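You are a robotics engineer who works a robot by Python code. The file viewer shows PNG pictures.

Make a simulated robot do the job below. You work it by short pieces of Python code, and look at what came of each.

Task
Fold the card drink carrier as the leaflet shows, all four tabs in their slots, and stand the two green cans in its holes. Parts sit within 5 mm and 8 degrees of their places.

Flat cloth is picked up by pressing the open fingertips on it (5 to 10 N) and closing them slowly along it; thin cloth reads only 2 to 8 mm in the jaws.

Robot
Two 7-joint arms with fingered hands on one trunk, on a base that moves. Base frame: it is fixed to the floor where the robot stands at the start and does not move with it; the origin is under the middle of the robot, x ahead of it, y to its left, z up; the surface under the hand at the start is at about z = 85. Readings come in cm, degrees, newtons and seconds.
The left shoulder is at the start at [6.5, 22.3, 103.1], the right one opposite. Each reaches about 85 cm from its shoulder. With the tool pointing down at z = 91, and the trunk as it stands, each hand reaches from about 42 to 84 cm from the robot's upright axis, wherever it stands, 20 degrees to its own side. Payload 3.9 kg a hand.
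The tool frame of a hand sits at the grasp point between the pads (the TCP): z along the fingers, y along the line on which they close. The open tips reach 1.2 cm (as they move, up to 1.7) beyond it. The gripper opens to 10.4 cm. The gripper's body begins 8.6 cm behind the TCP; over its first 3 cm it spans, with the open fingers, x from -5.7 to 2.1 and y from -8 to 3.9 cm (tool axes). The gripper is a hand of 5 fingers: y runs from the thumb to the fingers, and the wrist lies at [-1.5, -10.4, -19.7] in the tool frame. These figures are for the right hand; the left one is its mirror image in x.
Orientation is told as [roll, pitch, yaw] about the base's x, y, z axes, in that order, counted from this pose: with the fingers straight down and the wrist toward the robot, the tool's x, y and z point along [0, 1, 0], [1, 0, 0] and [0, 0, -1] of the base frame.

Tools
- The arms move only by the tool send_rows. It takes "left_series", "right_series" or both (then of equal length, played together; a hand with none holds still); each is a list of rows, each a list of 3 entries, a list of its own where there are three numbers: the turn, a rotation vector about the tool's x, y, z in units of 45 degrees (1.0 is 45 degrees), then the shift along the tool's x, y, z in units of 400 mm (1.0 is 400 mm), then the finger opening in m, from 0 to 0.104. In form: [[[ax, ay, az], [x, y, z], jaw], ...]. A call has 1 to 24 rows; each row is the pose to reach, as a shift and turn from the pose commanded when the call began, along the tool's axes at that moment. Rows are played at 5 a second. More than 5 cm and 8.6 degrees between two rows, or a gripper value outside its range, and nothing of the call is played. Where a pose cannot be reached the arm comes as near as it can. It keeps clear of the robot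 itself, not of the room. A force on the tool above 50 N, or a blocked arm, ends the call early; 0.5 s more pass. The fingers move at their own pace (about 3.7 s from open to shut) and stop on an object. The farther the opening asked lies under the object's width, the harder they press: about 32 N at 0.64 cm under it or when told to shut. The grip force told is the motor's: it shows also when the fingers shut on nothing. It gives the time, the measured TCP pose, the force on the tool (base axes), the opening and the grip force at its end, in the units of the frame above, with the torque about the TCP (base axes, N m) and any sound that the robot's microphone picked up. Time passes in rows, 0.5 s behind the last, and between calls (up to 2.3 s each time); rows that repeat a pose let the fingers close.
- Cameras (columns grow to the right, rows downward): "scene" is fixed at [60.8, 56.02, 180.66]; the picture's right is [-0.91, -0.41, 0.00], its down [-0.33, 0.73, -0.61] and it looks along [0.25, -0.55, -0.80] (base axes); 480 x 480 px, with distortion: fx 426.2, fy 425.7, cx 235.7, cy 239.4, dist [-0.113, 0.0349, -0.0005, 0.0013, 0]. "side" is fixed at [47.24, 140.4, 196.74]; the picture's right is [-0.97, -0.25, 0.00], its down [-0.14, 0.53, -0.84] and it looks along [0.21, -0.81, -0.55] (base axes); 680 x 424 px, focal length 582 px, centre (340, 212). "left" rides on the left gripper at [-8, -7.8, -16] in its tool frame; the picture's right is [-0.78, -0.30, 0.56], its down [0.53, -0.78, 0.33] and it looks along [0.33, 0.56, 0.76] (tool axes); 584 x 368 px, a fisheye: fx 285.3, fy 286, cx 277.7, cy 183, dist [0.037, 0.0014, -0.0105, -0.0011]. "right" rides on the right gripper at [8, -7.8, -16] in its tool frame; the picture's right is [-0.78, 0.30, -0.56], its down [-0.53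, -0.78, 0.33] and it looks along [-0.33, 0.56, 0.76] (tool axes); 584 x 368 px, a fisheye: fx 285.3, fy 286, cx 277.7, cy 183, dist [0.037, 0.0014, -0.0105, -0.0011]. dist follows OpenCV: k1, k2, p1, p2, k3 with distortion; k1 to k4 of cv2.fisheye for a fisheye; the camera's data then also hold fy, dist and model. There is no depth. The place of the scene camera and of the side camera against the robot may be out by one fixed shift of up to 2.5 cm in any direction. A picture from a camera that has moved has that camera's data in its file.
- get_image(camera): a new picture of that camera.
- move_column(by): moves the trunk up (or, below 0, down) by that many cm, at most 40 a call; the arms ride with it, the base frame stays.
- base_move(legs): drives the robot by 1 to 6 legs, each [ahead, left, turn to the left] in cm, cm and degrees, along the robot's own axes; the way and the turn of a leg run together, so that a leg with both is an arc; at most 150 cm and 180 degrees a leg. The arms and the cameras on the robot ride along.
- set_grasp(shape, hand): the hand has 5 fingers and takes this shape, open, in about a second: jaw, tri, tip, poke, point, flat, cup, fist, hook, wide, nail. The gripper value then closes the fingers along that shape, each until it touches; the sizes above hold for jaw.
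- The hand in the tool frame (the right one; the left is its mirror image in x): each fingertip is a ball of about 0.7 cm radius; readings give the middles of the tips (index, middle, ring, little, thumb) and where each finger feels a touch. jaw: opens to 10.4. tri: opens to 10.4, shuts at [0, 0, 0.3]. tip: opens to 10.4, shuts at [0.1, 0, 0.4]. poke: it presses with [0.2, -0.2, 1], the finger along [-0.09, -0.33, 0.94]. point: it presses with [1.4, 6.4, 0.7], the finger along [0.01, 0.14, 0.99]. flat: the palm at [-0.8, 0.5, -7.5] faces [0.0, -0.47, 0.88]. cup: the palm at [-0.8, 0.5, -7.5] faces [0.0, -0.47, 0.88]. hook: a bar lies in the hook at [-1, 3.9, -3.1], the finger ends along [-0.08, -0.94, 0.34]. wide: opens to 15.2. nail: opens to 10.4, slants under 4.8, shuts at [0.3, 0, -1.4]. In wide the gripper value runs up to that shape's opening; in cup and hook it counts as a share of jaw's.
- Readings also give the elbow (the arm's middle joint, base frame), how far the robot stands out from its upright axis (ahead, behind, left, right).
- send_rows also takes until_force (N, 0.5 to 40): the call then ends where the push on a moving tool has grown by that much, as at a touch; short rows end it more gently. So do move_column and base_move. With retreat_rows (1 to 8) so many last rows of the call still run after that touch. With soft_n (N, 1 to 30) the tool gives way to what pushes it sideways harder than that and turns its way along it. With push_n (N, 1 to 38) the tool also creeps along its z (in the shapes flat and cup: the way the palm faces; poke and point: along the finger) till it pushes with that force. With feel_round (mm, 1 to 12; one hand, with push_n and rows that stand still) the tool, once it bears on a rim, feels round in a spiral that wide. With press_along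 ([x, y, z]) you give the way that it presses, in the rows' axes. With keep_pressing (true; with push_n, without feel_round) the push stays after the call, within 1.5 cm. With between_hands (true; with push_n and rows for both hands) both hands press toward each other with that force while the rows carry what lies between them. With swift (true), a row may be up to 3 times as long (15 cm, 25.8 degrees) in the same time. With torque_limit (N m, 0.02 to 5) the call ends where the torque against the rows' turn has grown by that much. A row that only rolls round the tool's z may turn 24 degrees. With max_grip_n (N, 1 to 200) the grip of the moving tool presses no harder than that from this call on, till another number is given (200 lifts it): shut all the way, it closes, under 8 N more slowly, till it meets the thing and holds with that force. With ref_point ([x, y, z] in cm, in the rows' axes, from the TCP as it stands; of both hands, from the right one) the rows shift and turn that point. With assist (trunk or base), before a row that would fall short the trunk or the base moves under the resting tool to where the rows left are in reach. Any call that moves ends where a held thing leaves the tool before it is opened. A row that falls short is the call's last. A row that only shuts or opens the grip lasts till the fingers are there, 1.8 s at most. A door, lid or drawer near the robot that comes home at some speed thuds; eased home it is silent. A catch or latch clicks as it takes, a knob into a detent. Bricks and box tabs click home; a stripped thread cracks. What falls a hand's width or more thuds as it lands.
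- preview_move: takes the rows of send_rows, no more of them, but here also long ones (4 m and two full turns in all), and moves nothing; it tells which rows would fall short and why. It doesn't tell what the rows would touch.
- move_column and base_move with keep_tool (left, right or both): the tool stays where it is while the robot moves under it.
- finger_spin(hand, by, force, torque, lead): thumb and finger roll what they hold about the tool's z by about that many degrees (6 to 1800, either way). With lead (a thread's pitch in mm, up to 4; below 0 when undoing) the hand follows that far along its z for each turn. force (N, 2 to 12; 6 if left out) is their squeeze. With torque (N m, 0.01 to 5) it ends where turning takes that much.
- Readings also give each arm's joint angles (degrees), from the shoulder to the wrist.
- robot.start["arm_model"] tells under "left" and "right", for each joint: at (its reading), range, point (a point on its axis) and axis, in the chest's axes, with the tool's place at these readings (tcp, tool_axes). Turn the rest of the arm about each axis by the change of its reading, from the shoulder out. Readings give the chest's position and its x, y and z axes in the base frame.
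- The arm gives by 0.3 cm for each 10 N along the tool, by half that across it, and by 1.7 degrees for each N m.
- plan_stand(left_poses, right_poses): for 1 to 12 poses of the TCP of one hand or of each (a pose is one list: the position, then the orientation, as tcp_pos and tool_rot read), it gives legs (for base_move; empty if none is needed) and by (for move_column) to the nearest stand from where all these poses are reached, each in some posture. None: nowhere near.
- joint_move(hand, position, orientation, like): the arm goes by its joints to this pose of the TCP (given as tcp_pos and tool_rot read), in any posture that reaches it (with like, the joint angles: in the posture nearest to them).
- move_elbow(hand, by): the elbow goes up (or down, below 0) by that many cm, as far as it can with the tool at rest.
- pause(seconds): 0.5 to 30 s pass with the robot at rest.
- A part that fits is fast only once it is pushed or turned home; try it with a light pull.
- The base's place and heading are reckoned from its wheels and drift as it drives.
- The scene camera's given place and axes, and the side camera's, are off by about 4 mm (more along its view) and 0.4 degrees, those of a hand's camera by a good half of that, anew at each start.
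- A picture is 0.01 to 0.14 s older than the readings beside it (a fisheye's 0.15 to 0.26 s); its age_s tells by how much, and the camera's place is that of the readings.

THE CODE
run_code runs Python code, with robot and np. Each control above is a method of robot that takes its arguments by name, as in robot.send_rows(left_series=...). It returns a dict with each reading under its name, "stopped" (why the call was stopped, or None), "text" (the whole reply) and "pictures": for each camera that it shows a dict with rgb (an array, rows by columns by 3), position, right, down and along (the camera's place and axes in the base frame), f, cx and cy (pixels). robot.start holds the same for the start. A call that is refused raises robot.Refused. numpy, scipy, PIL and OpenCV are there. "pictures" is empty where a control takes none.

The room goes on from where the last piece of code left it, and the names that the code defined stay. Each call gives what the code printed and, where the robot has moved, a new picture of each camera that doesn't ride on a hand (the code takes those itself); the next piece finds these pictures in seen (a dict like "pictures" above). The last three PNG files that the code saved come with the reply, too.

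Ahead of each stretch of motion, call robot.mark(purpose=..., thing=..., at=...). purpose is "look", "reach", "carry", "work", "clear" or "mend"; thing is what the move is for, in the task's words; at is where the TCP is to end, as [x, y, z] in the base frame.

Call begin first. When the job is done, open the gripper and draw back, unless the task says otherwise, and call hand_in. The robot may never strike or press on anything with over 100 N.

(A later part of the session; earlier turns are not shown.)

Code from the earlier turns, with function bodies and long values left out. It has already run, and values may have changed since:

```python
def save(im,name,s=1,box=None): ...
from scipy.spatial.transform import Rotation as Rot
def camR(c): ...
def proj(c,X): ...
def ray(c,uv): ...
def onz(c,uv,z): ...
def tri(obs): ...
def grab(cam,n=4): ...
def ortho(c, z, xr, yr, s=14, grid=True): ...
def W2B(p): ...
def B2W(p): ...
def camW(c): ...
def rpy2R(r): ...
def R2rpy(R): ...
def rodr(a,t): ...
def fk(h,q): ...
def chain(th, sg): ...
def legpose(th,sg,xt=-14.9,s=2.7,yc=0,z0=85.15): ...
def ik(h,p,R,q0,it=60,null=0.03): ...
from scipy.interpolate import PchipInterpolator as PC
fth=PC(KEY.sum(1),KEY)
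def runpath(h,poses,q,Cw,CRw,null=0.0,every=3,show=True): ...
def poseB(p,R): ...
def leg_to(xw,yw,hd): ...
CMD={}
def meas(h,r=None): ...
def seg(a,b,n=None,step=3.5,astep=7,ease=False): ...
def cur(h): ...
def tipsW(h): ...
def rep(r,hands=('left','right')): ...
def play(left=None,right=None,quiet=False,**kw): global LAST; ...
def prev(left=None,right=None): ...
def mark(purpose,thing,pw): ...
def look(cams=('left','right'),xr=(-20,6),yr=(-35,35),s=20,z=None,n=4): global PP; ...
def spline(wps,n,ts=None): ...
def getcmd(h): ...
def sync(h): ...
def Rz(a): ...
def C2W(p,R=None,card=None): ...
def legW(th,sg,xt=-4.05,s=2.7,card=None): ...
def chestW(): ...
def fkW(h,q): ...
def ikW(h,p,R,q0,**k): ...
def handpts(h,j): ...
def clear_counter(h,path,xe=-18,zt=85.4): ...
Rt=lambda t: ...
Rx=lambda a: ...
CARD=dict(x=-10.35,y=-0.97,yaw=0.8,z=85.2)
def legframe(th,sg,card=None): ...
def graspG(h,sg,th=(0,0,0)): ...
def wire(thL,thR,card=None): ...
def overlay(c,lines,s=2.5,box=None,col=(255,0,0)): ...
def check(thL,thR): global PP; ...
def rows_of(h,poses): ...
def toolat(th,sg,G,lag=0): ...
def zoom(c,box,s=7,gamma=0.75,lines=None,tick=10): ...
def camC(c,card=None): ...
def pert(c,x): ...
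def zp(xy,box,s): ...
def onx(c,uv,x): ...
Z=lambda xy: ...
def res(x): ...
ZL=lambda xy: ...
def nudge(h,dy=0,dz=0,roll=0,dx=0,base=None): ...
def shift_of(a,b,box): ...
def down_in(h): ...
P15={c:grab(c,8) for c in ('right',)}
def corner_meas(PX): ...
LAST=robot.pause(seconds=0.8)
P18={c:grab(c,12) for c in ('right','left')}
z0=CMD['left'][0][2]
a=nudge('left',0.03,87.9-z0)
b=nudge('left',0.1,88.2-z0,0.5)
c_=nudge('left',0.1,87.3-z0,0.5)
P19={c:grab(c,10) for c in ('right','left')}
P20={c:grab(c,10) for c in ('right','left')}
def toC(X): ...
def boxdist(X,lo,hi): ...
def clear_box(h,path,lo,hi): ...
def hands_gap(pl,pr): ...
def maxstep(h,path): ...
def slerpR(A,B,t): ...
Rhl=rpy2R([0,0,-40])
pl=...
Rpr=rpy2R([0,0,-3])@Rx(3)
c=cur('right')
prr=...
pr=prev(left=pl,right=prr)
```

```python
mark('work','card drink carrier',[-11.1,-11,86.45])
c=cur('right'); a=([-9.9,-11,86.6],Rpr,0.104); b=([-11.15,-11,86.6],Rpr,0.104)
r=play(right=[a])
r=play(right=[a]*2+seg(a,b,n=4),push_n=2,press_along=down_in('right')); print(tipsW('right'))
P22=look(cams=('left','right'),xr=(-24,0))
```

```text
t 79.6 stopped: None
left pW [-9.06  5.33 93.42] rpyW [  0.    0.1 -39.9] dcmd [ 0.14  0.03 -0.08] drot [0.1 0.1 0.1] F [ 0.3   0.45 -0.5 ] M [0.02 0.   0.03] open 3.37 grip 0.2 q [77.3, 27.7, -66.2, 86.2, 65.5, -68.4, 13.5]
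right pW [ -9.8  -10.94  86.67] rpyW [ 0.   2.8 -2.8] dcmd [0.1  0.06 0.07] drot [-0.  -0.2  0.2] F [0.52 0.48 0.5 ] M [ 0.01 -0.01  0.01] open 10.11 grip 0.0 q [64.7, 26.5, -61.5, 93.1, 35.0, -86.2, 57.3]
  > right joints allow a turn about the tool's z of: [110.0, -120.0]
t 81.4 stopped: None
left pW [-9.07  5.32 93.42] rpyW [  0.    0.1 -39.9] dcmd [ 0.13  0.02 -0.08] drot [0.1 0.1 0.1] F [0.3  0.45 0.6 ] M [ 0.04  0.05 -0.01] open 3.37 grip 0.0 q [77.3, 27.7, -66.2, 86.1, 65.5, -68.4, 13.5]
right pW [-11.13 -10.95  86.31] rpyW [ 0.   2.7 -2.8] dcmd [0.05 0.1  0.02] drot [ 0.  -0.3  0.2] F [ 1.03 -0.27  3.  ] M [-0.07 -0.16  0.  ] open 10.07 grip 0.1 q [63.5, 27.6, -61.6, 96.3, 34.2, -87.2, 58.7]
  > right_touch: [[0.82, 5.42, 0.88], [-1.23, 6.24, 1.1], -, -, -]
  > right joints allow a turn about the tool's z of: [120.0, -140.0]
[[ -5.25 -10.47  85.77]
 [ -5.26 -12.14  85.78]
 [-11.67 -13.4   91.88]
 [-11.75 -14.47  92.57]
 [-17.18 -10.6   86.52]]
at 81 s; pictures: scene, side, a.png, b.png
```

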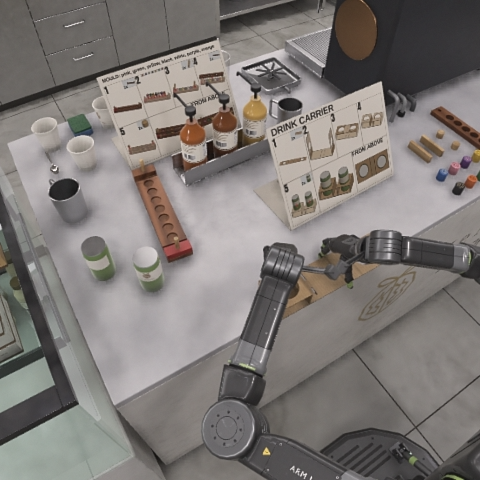

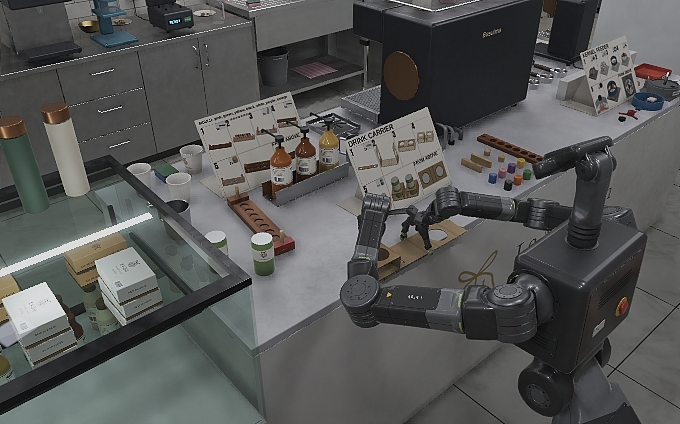

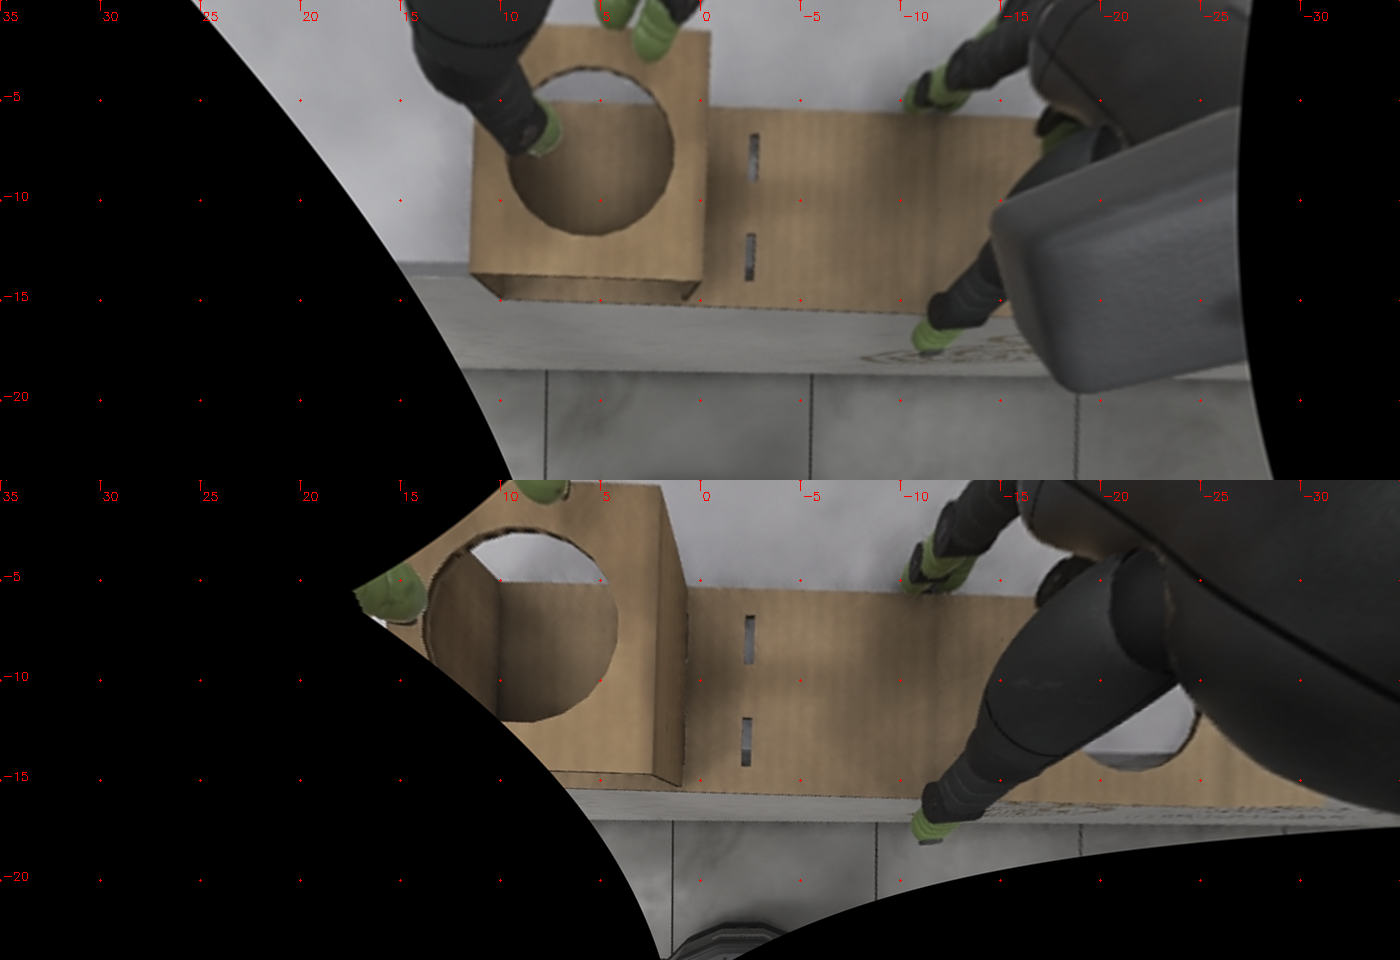

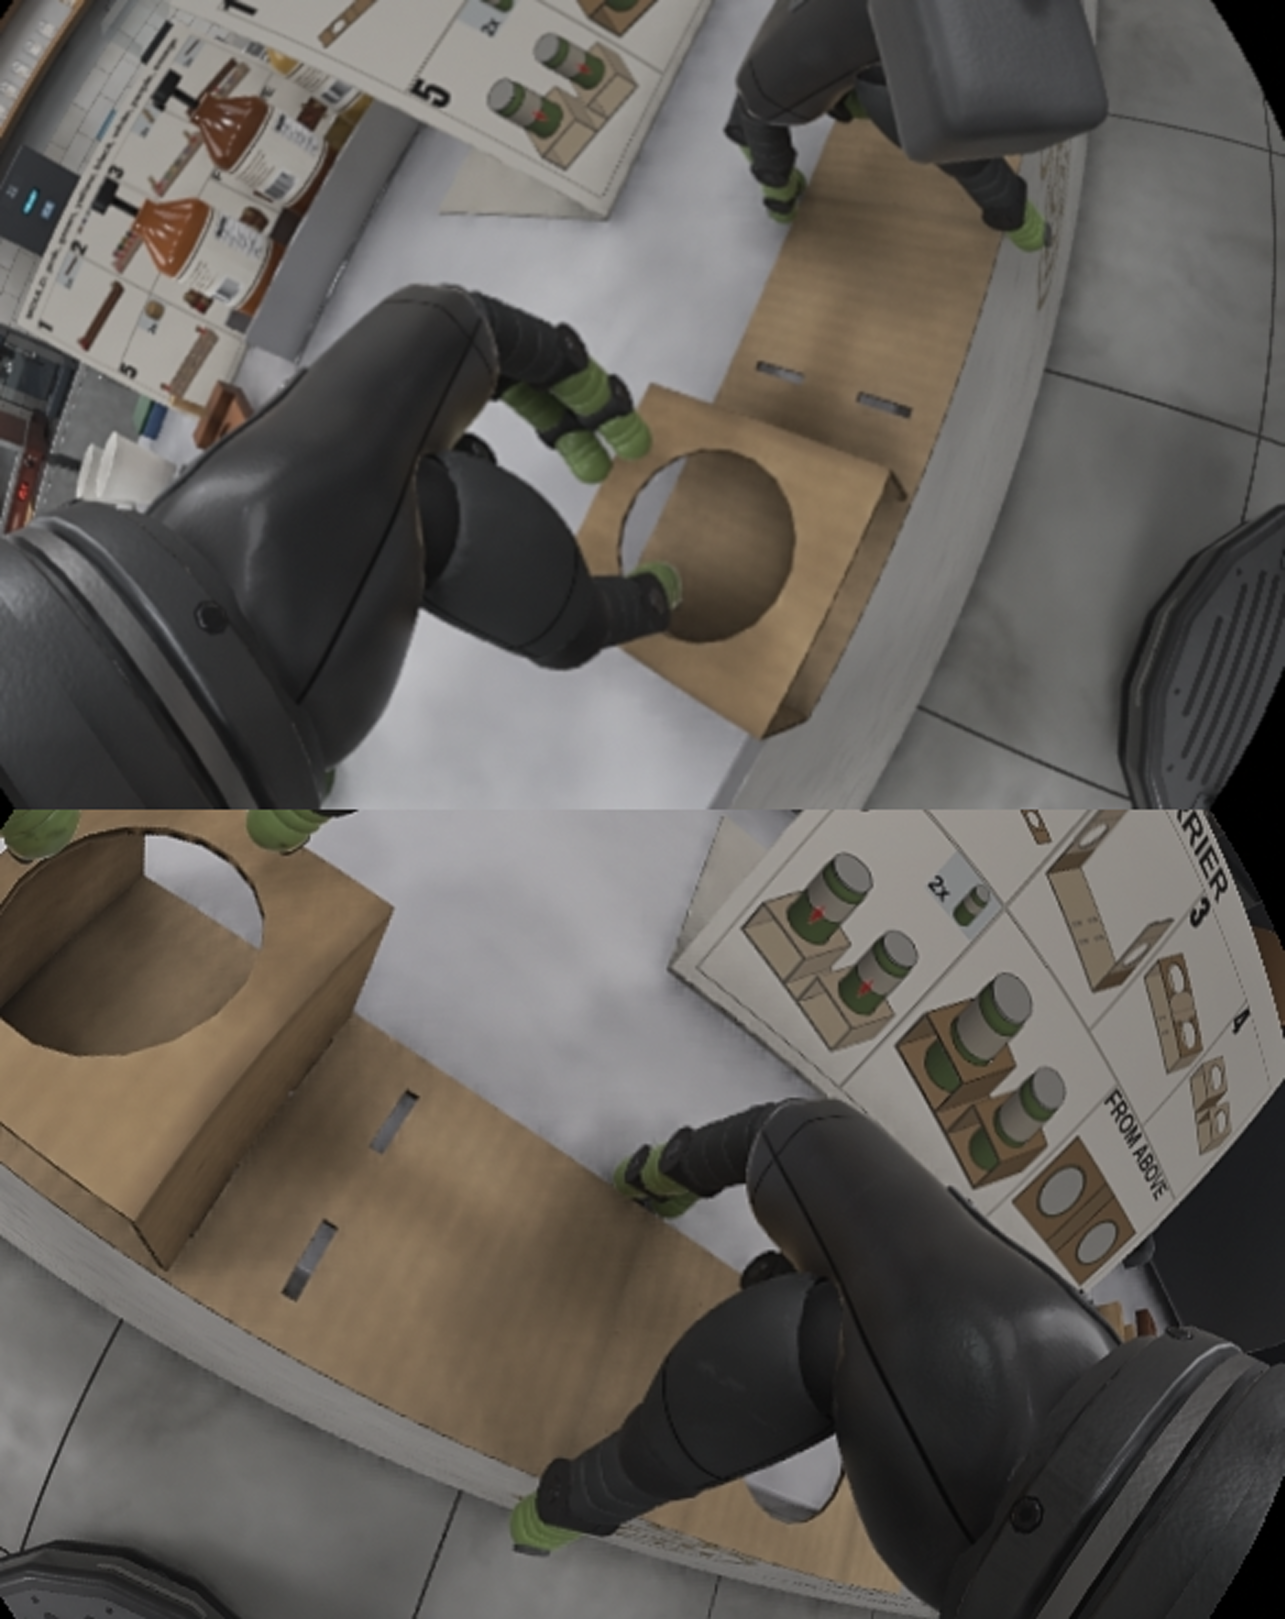

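```python
CARD=dict(x=-10.42,y=-0.87,yaw=-1.8,z=85.17)
pp,Rpre=legW([0,0,0],-1,xt=-7.6,s=2.6); Rpre=Rpre@Rx(-9); pp=pp+[0,0,0.5]
c=cur('right'); c1=(c[0]+[0.6,-0.3,1.4],c[1],0.104)
rv=Rot.from_matrix(c[1].T@Rpre).as_rotvec(); Rm=c[1]@Rot.from_rotvec(rv/2).as_matrix()
if Rm[1,2]<0: rv=rv/np.linalg.norm(rv)*(np.linalg.norm(rv)-2*np.pi)
print(np.degrees(np.linalg.norm(rv)))
Rt=lambda t:c[1]@Rot.from_rotvec(rv*t).as_matrix()
wp=[c1,([-11.5,-15,92],Rt(.2),0.095),([-16,-21,92.5],Rt(.55),0.065),([-19.8,-26,88.8],Rt(.82),0.045),(pp,Rpre,0.035)]
prr=[c1]+spline(wp,23,[0,.2,.55,.82,1])
ph=C2W([1.9,6.1,0]); ph[2]=91.7; Rhl2=rpy2R([0,0,-41.8])
cl0=cur('left'); pl=[cl0]*8+seg(cl0,(ph,Rhl2,0.035),n=16,ease=True)
cl=clear_counter('right',prr,xe=-16.3); hg=hands_gap(pl,prr); print(cl,hg,maxstep('right',prr))
pr=prev(left=pl,right=prr)
GRp=(np.array([2.6,-0.12,-4.3]),Rx(-9)); print(toolat([0,0,0],-1,GRp)[0])
prev(right=prr[3::4]+[toolat(fth(a),-1,GRp) for a in range(0,271,18)])
if cl.min()>0.7 and hg.min()>2 and 'every row is in reach' in pr:
    mark('reach','right end flap of the card drink carrier',toolat([0,0,0],-1,GRp)[0])
    play(left=pl,right=prr); print(LAST['right_fingertips']); print(toC(tipsW('left')))
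    P23=look(cams=('left','right','scene'),xr=(-24,0))
```

```text
179.0673307205808
[0.78 1.95 3.01 3.83 4.28 4.26 4.14 3.99 3.83 3.67 3.51 3.36 3.23 3.04 2.65 2.44 2.4  2.32 2.32 2.35 2.37 2.36 2.18 1.75] [ 4.55  5.21  6.5   8.2  10.08 12.   13.91 15.78 16.78 17.37 18.06 18.84 19.72 20.67 21.8  23.06 24.38 25.68 26.87 27.86 28.73 29.19 29.   28.66] (np.float64(1.55), np.float64(7.79))
PREVIEW every row is in reach
left fingertips at the last pose, as now bent (base frame): [[71.7, -2.8, 91.3], [73.4, -2.5, 91.3], [74.2, 1.0, 97.3], [75.4, 1.4, 97.9], [71.5, 2.2, 91.4]]
right fingertips at the last pose, as now bent (base frame): [[43.6, -22.2, 79.9], [44.5, -20.8, 79.7], [41.6, -16.7, 87.3], [41.8, -15.5, 87.5], [45.4, -22.6, 91.6]]
[-15.59 -28.37  85.29]
PREVIEW every row is in reach
right fingertips at the last pose, as now bent (base frame): [[65.3, 2.2, 88.3], [65.4, 2.3, 90.0], [57.1, -1.0, 91.5], [56.6, -0.8, 92.6], [59.8, -8.3, 89.0]]
t 87.4 stopped: None
left pW [-8.32  5.28 91.94] rpyW [ -0.   -0.2 -42. ] dcmd [0.01 0.11 0.24] drot [-0.1 -0.1 -0.2] F [-0.81  0.3  -0.8 ] M [ 0.01 -0.01  0.02] open 3.37 grip 0.0 q [75.9, 26.7, -66.4, 82.9, 66.3, -65.9, 9.1]
right pW [-18.81 -28.25  85.67] rpyW [  0.7  80.7 178.8] dcmd [0.07 0.02 0.  ] drot [-0.1  0.3 -0.1] F [-1.39  0.26  0.5 ] M [-0.06  0.01  0.  ] open 3.59 grip 0.0 q [6.2, -3.0, 9.2, 128.0, 2.2, -86.6, 172.5]
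  > left joints allow a turn about the tool's z of: [70.0, -140.0]
  > right joints allow a turn about the tool's z of: [10.0, -360.0]
[[0.8, 2.4, 0.42], [-0.91, 2.42, 0.27], [-2.51, -0.66, -5.49], [-3.55, -0.74, -6.23], [-0.01, -2.56, 0.31]]
[[ 3.2   4.    6.43]
 [ 4.38  5.26  6.42]
 [ 3.01  8.57 12.33]
 [ 3.69  9.62 12.99]
 [ 0.06  7.88  6.47]]
at 87 s; pictures: scene, side, a.png, b.png
```

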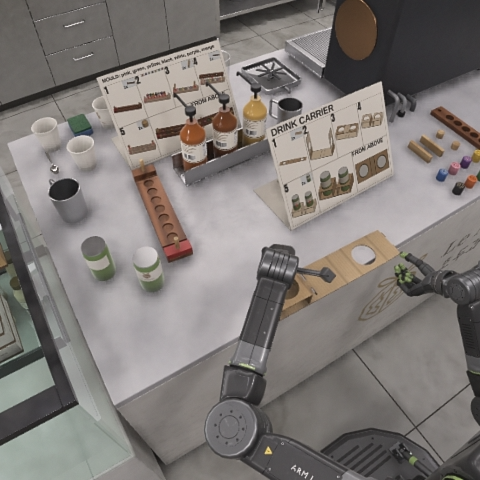

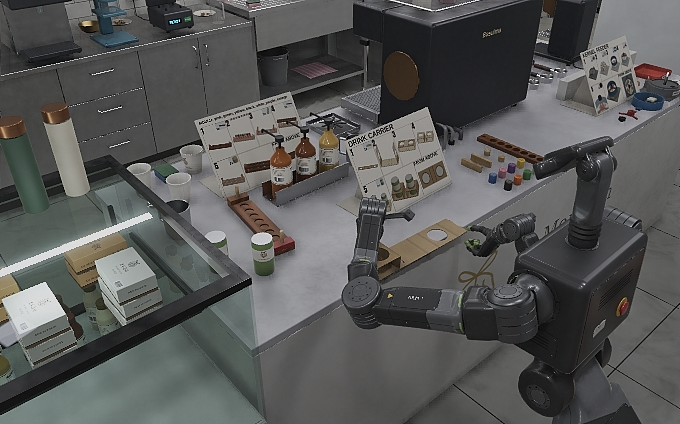

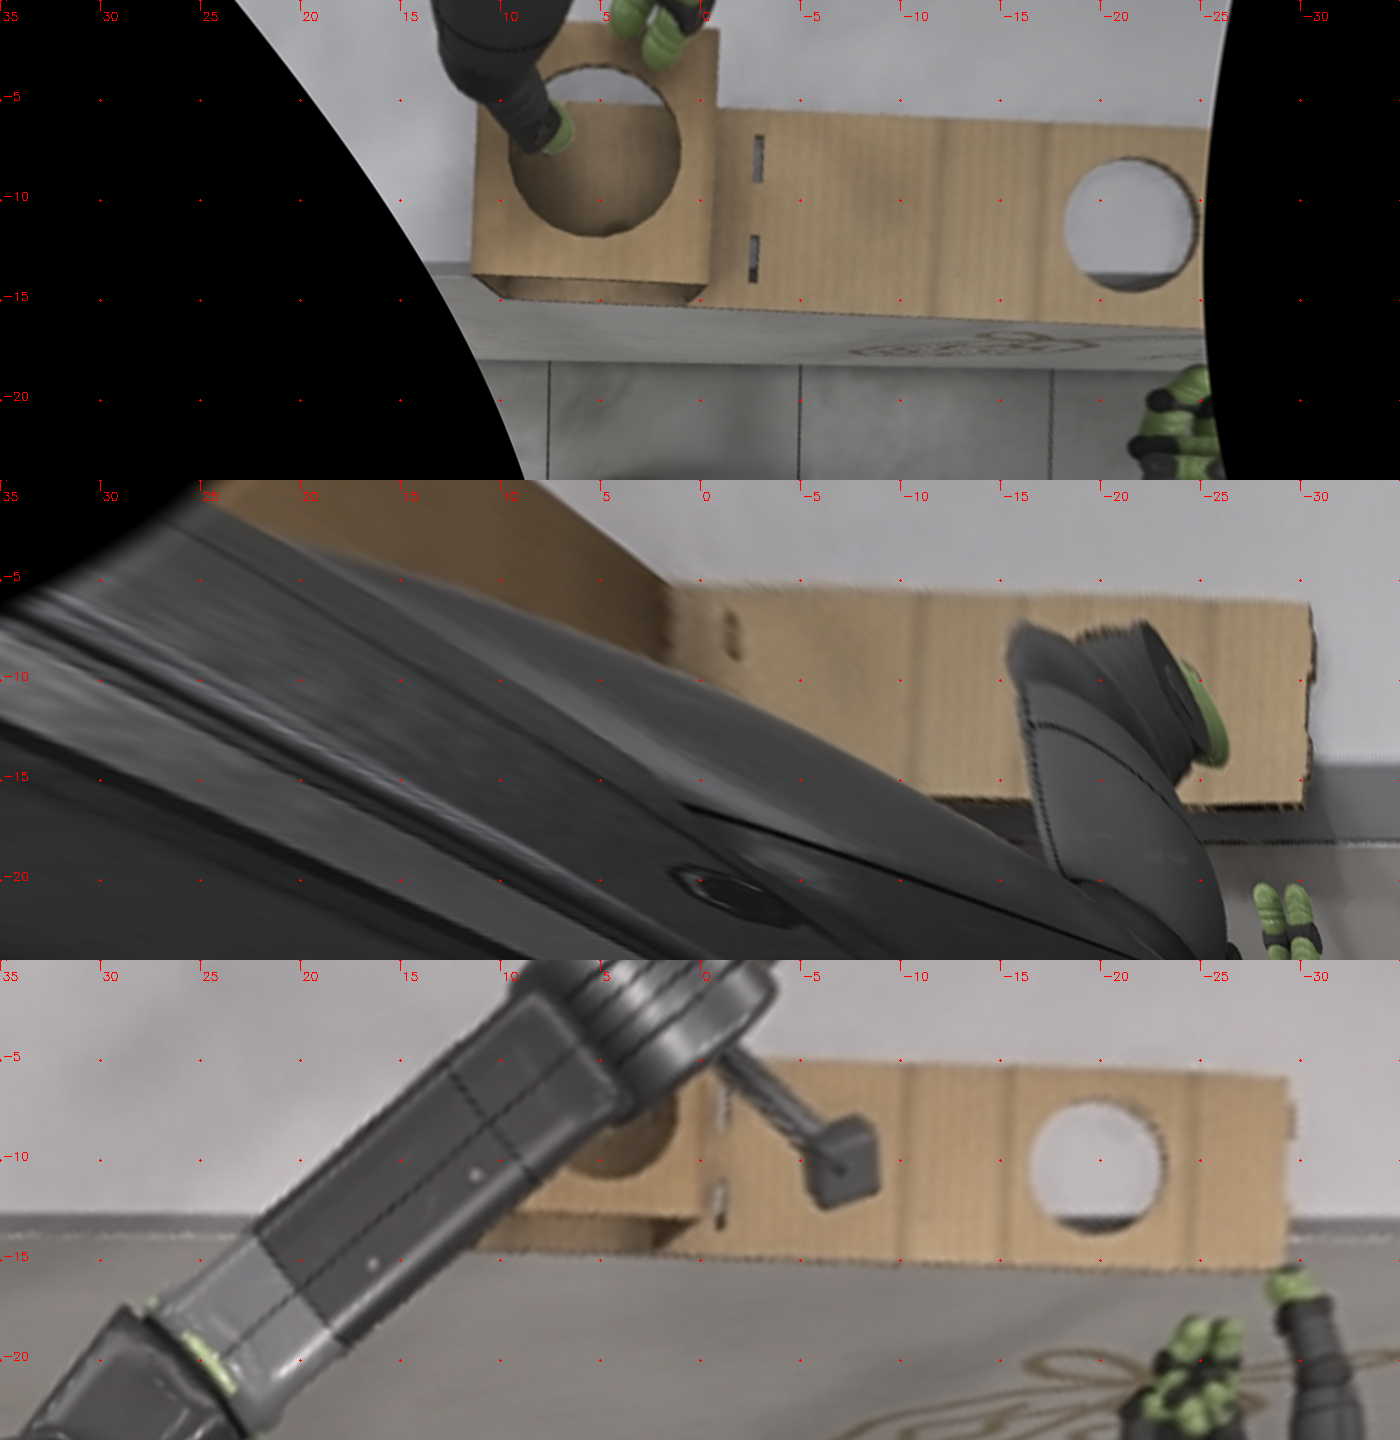

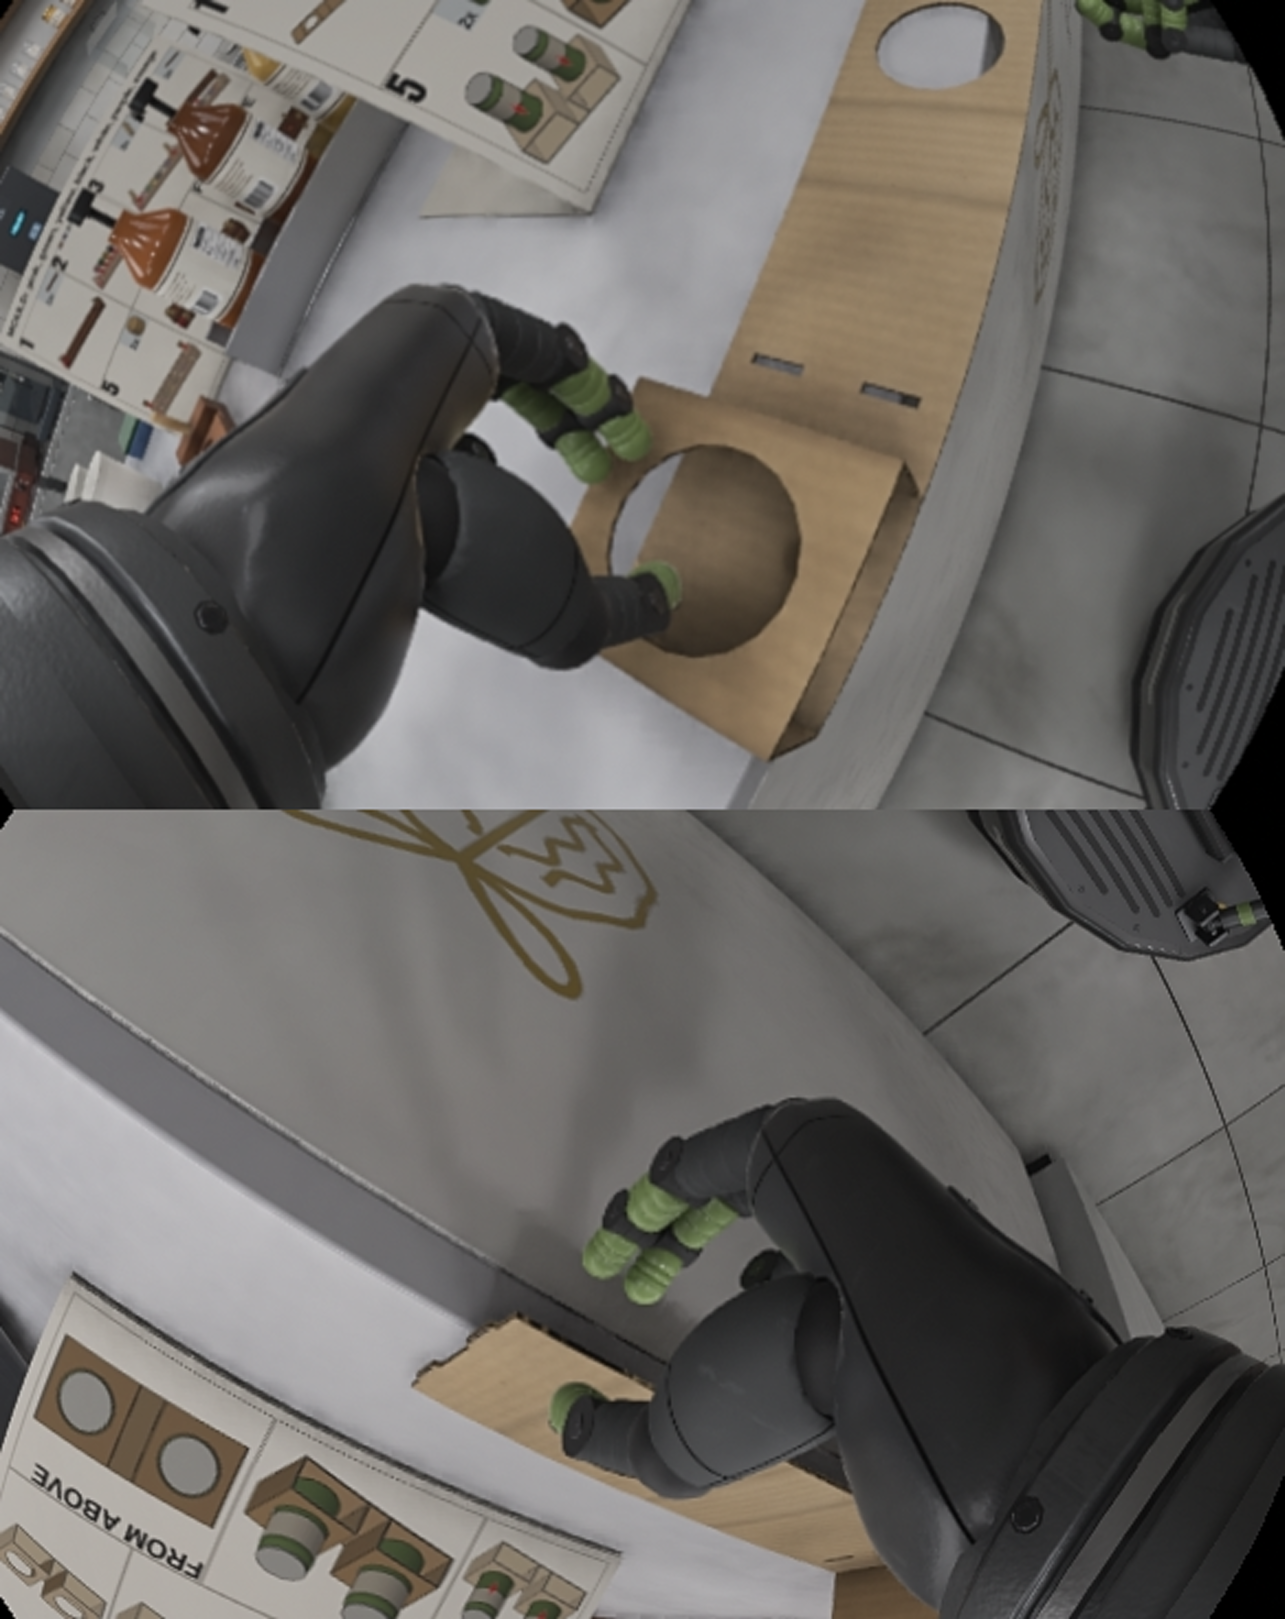

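```python
for h in ('left','right'):
    print(h,(proj(camW(P23[h]),tipsW(h)[[0,1,4]])+.5)*2.2)
mark('work','left cell of the card drink carrier',[-8.3,5.2,91.4])
c=cur('left'); a=(c[0]+[0,-0.05,-0.3],c[1],c[2])
r=play(left=[a]*6,push_n=7,keep_pressing=True); print(toC(tipsW('left')))
pg,Rg,_=toolat([0,0,0],-1,GRp); pg=pg+[0.05,0.2,0.05]
mark('reach','right end flap of the card drink carrier',pg)
prr=seg(cur('right'),(pg,Rg,0.016),n=7,ease=True)+[(pg,Rg,j) for j in (0.011,0.006,0,0)]
pr=prev(right=prr)
r=play(right=prr,max_grip_n=20); print(LAST['right_fingertips']); print(toC(tipsW('right')))
P24=look(cams=('left','right'),xr=(-24,0))
```

```text
left [[625.18 450.25]
 [584.11 474.32]
 [649.88 601.37]]
right [[597.94 442.8 ]
 [640.35 467.12]
 [569.98 591.42]]
t 89.1 stopped: None
left pW [-8.25  5.17 91.42] rpyW [ -0.   -0.7 -41.9] dcmd [0.08 0.04 0.52] drot [-0.5 -0.5 -0.1] F [-0.4   0.94  7.  ] M [-0.07 -0.09 -0.04] open 3.39 grip 0.0 q [75.2, 26.8, -66.3, 83.1, 65.7, -65.0, 9.1]
right pW [-18.94 -28.29  85.71] rpyW [  0.7  80.7 178.8] dcmd [-0.06 -0.02  0.04] drot [-0.1  0.3 -0.1] F [1.19 0.57 0.4 ] M [-0.01 -0.03 -0.02] open 3.59 grip 0.0 q [6.2, -3.0, 9.2, 128.0, 2.2, -86.5, 172.5]
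  > left_mean force: [-0.19, 0.27, 6.73]
  > left_still pressing with: 7
  > left_touch: [[-1.23, 2.54, 1.2], [1.2, 2.19, 1.27], -, -, -]
  > right_mean force: [-0.02, 0.07, -0.09]
  > left joints allow a turn about the tool's z of: [70.0, -140.0]
[[ 3.27  3.89  5.93]
 [ 4.42  5.33  5.83]
 [ 3.04  8.49 11.8 ]
 [ 3.71  9.55 12.46]
 [ 0.13  7.76  5.93]]
PREVIEW every row is in reach
right fingertips at the last pose, as now bent (base frame): [[46.9, -24.4, 82.9], [47.8, -23.0, 82.9], [44.5, -18.6, 86.9], [44.6, -17.3, 87.1], [47.9, -24.1, 87.8]]
t 92.6 stopped: None
left pW [-8.27  5.13 91.47] rpyW [ -0.   -0.8 -41.9] dcmd [0.06 0.   0.57] drot [-0.5 -0.6 -0.1] F [0.24 0.89 7.2 ] M [-0.12 -0.12 -0.02] open 3.33 grip 0.1 q [75.2, 26.8, -66.3, 83.1, 65.6, -64.9, 9.1]
right pW [-15.61 -28.16  85.43] rpyW [  0.8  80.7 178.9] dcmd [-0.07  0.01  0.09] drot [-0.1  0.3 -0.1] F [-0.38 -0.5   2.3 ] M [0.02 0.03 0.02] open 0.65 grip 20.1 q [11.1, -3.3, 9.0, 121.5, 1.1, -84.8, 172.3]
  > left_mean force: [-0.02, -0.01, 7.33]
  > left_still pressing with: 7
  > left_touch: [[-1.18, 2.64, 1.16], [1.33, 2.32, 1.24], -, -, -]
  > right_mean force: [0.03, -0.1, 1.19]
  > right_touch: [[0.89, 0.46, 0.19], [-0.86, 0.39, 0.08], -, -, [0.1, 0.14, 0.04]]
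  > right joints allow a turn about the tool's z of: [10.0, -360.0]
[[0.89, 0.75, 0.3], [-0.8, 0.87, 0.19], [-2.5, -0.6, -6.4], [-3.73, -0.7, -6.98], [0.11, -0.3, 0.08]]
[[ -4.16 -28.34  -0.53]
 [ -4.28 -26.65  -0.63]
 [-10.54 -24.93   1.88]
 [-11.1  -23.7    2.07]
 [ -4.2  -27.55   0.54]]
at 93 s; pictures: scene, side, a.png, b.png
```

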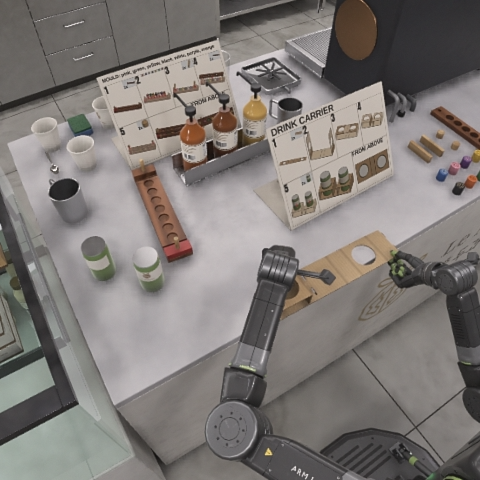

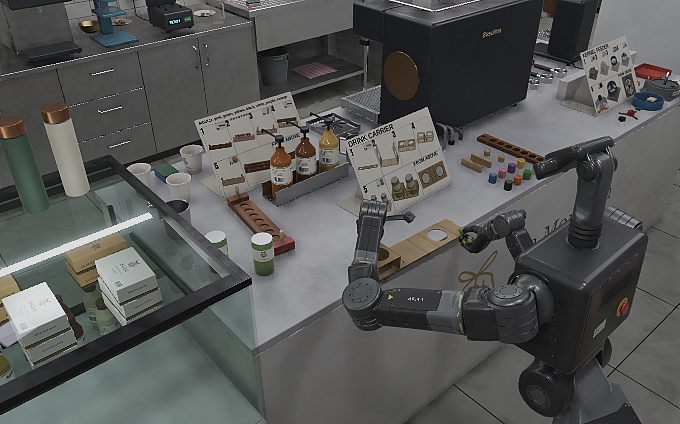

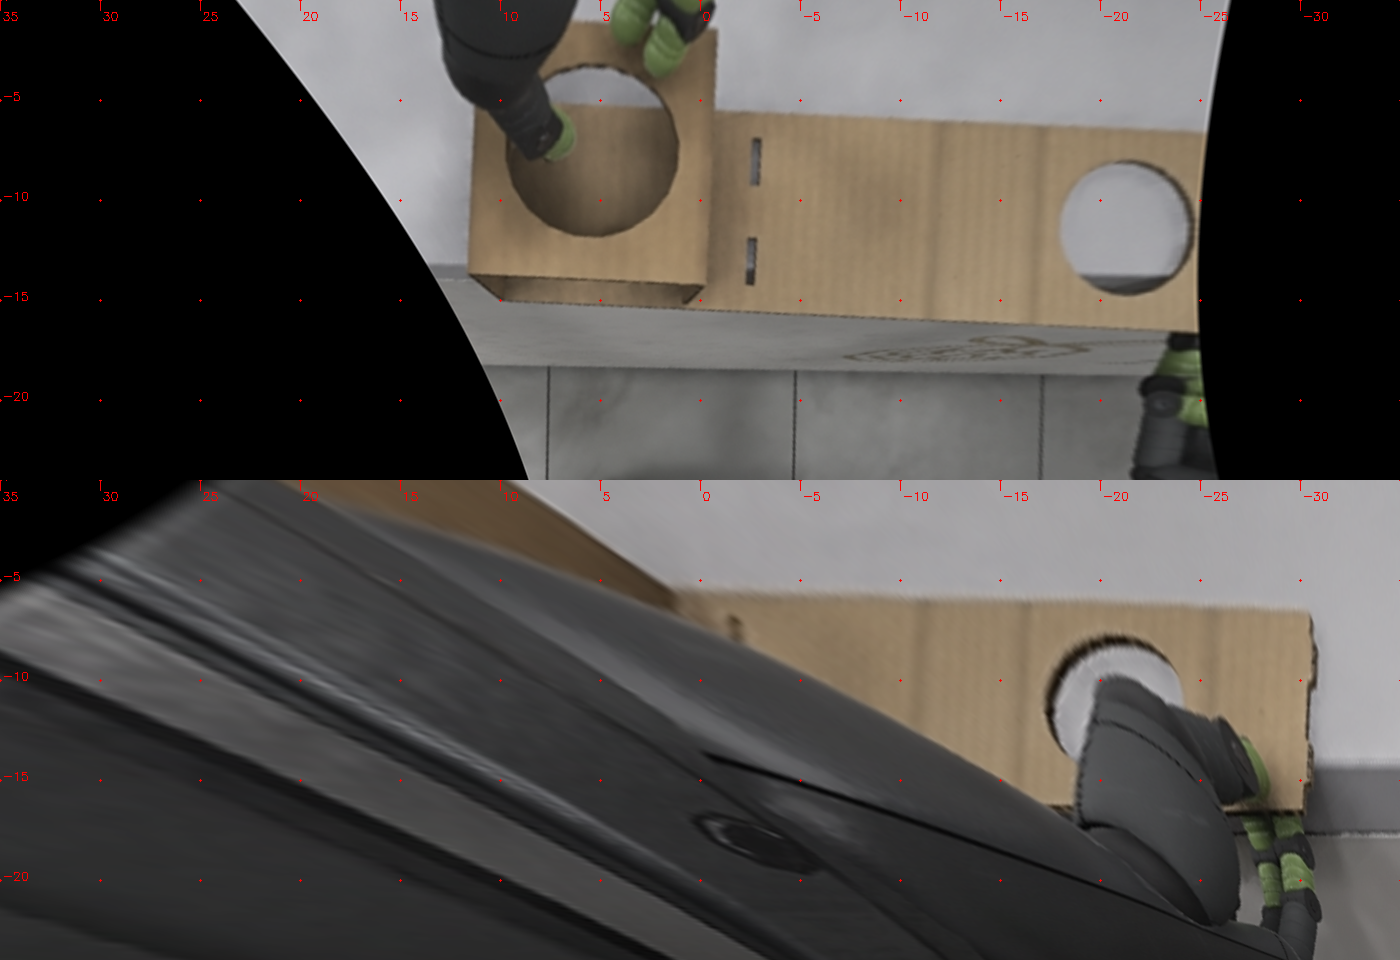

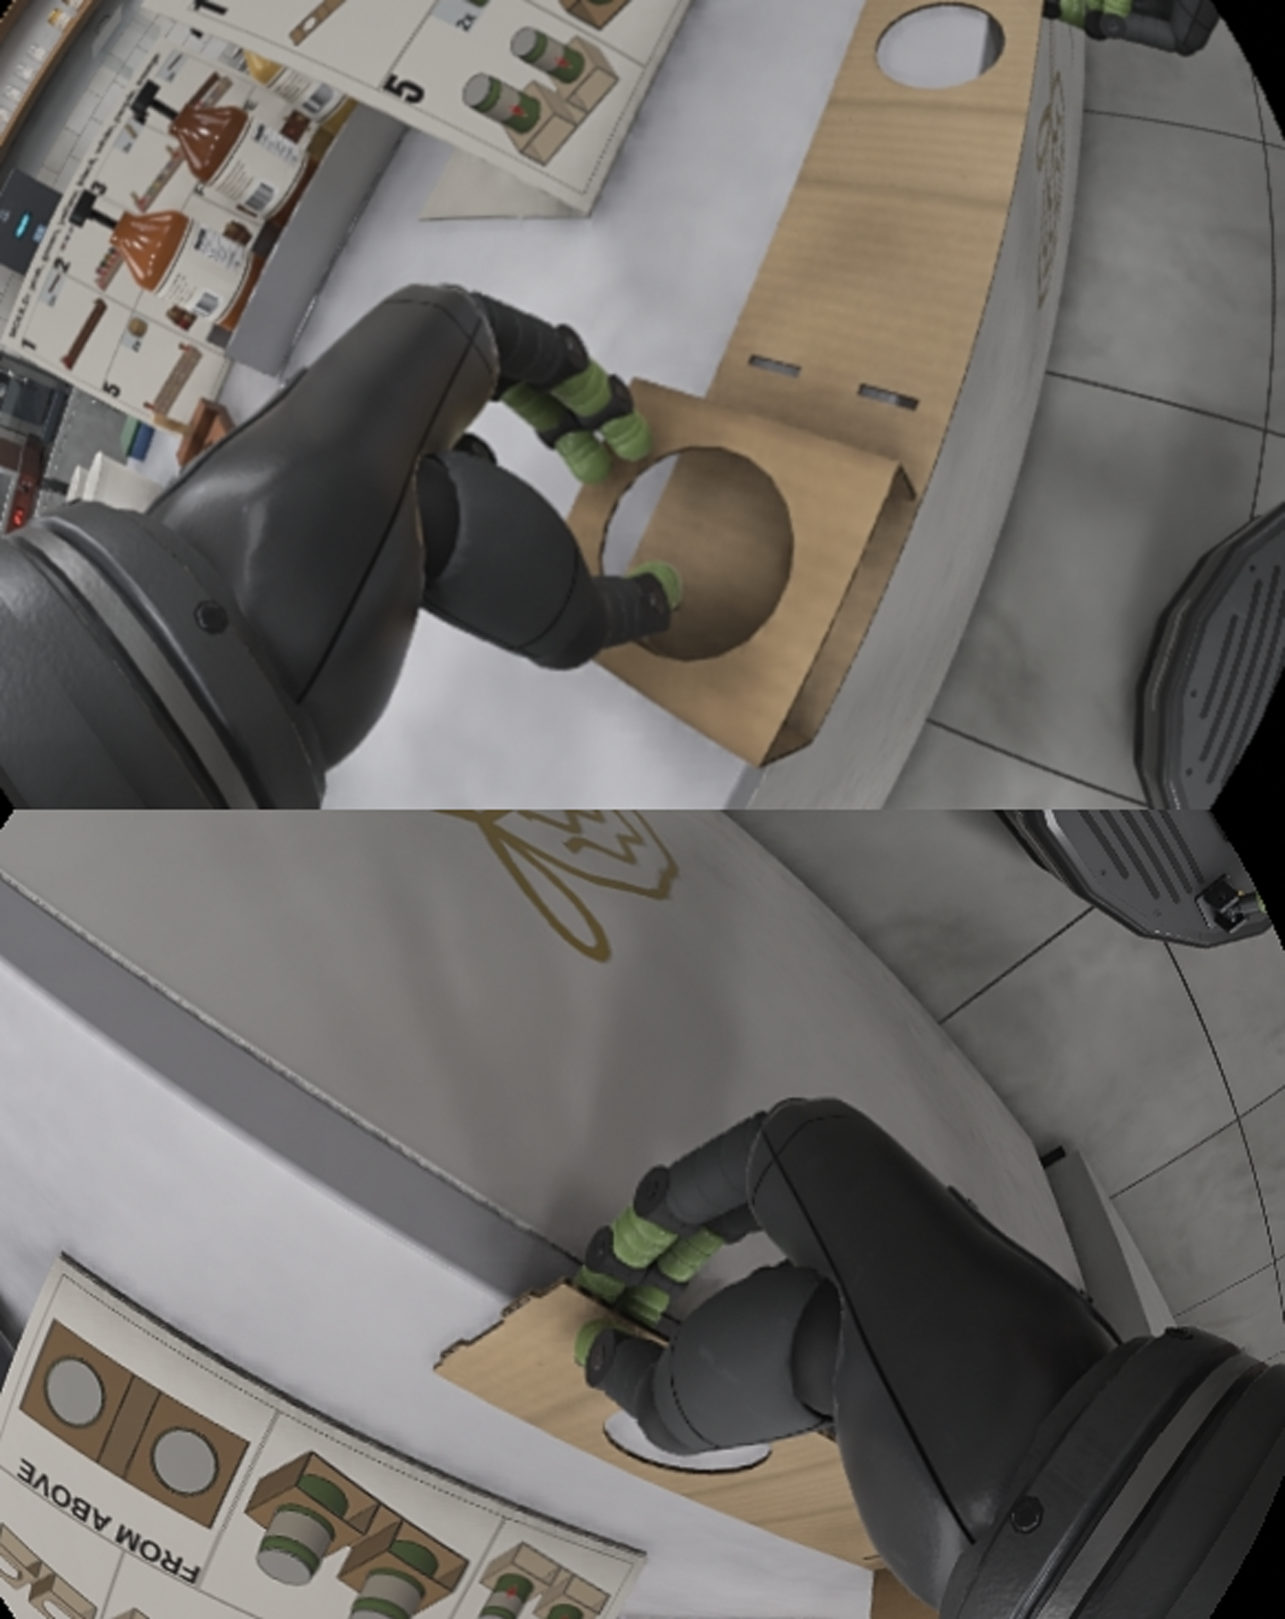

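```python
CARD=dict(x=-10.58,y=-0.72,yaw=-2.0,z=85.17)
p_,R_=legframe((0,0,0),-1); GR=(R_.T@(meas('right')[0]+[0.03,0,0.02]-p_),R_.T@CMD['right'][1]); print(GR[0])
KEY3=np.array([[0,0,0],[18,10,2],[55,25,10],[75,35,19],[84,48,48],[85,63,82],[86.5,77,96.5],[89.3,84.7,96]],float)
f3=PC(KEY3.sum(1),KEY3)
lagf=lambda a:np.interp(a,[0,40,250,270],[0,4,4,2])
A1=[2,5,9,14,20,27,34,42,50,58,66,74,82,90,98,106,114,122,129]
A2=list(np.linspace(129,256,19)[1:])+[261,265,268,269.5,270]
pa=[toolat(f3(a),-1,GR,lagf(a)) for a in A1]; pb=[toolat(f3(a),-1,GR,lagf(a)) for a in A2]
print(np.array([toC(p[0]) for p in pb])[::2])
print('hand-cell',clear_box('right',pb+[toolat([90,90,90],-1,GR)],[-5,1.45,0],[5,11,5.1]))
lm=meas('left')+(0.035,); print('hands',hands_gap([lm]*len(pa+pb),pa+pb).min())
H=handpts('left',0.035); XL=H[:,:3]@lm[1].T+lm[0]; cl=[];tp=[]
for a in A2:
    p,an=chain(f3(a),-1); tip=p[3]+0.3*np.array([-np.cos(an),np.sin(an)]); tp.append(tip)
    E=C2W(np.array([[x,*tip] for x in np.linspace(-5,5,11)])); cl.append((np.linalg.norm(E[:,None]-XL[None],axis=2)-H[:,3]).min())
print('tip-left hand',np.array(cl)); print(np.array(tp).T); print(maxstep('right',pa+pb))
pr=prev(right=(pa+pb)[1::2]+[toolat([90,90,90],-1,GR)])
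if 'every row is in reach' in pr:
    mark('work','right wing of the card drink carrier',toolat([90,90,90],-1,GR)[0])
    play(right=pa); print(LAST['right_fingertips'])
    P25=check([90,90,90],f3(129))
```

```text
[ 2.55 -0.28 -4.04]
[[-4.04 -6.27 14.91]
 [-4.04 -4.69 13.94]
 [-4.04 -3.48 12.8 ]
 [-4.04 -2.71 11.67]
 [-4.04 -2.3  10.61]
 [-4.04 -2.11  9.53]
 [-4.04 -2.05  8.46]
 [-4.04 -2.05  7.36]
 [-4.04 -2.16  6.15]
 [-4.04 -2.14  4.94]
 [-4.04 -2.03  3.8 ]
 [-4.04 -2.02  3.43]]
hand-cell [6.82 6.22 5.75 5.46 5.35 5.03 4.65 4.4  4.27 4.24 4.3  3.8  3.21 2.68 2.03 1.19 0.5  0.27 0.27 0.25 0.26 0.23 0.22 0.14]
hands 5.4303361796012
tip-left hand [6.85 5.67 4.6  3.74 3.18 3.   2.23 1.47 0.91 0.74 1.04 1.64 1.79 2.19 2.77 3.5  4.29 4.96 5.4  5.87 6.32 6.56 6.64]
[[-4.6  -3.54 -2.57 -1.73 -1.03 -0.48 -0.09  0.17  0.33  0.39  0.37  0.27  0.12 -0.07 -0.31 -0.64 -1.   -1.3  -1.44 -1.55 -1.66 -1.72 -1.74]
 [16.96 16.29 15.52 14.67 13.78 12.89 12.02 11.18 10.33  9.47  8.61  7.77  6.95  6.15  5.37  4.57  3.78  2.99  2.39  1.75  1.18  0.9   0.8 ]]
(np.float64(1.93), np.float64(8.56))
PREVIEW every row is in reach
right fingertips at the last pose, as now bent (base frame): [[63.1, -2.4, 86.8], [63.1, -2.3, 88.5], [56.5, -0.6, 90.1], [56.0, -0.3, 91.3], [62.4, -3.4, 87.6]]
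t 96.9 stopped: None
left pW [-8.24  5.21 91.44] rpyW [ -0.1  -0.8 -41.9] dcmd [0.09 0.08 0.54] drot [-0.6 -0.5 -0.1] F [0.83 0.56 6.3 ] M [-0.15 -0.09  0.02] open 3.48 grip 0.0 q [75.4, 26.7, -66.2, 83.0, 65.8, -65.1, 9.1]
right pW [-14.78  -7.7  100.65] rpyW [  97.8  -42.4 -104.1] dcmd [0.09 0.04 0.18] drot [ 0.   0.2 -0.1] F [-0.5  -0.34 -0.7 ] M [ 0.03  0.02 -0.06] open 0.58 grip 19.7 q [34.6, 6.6, -61.7, 92.7, -90.8, -95.9, 130.5]
  > left_still pressing with: 7
  > left_touch: [[-1.28, 2.5, 1.19], -, -, -, -]
  > right_touch: [[0.79, 0.55, 0.29], [-0.7, 0.17, 0.09], -, -, [0.16, 0.13, 0.24]]
  > right joints allow a turn about the tool's z of: [70.0, -320.0]
[[0.73, 0.98, 0.24], [-0.82, 0.65, 0.21], [-2.53, -0.4, -6.48], [-3.69, -0.48, -7.12], [0.17, -0.39, 0.03]]
at 97 s; pictures: scene, side, b.png, a.png
```

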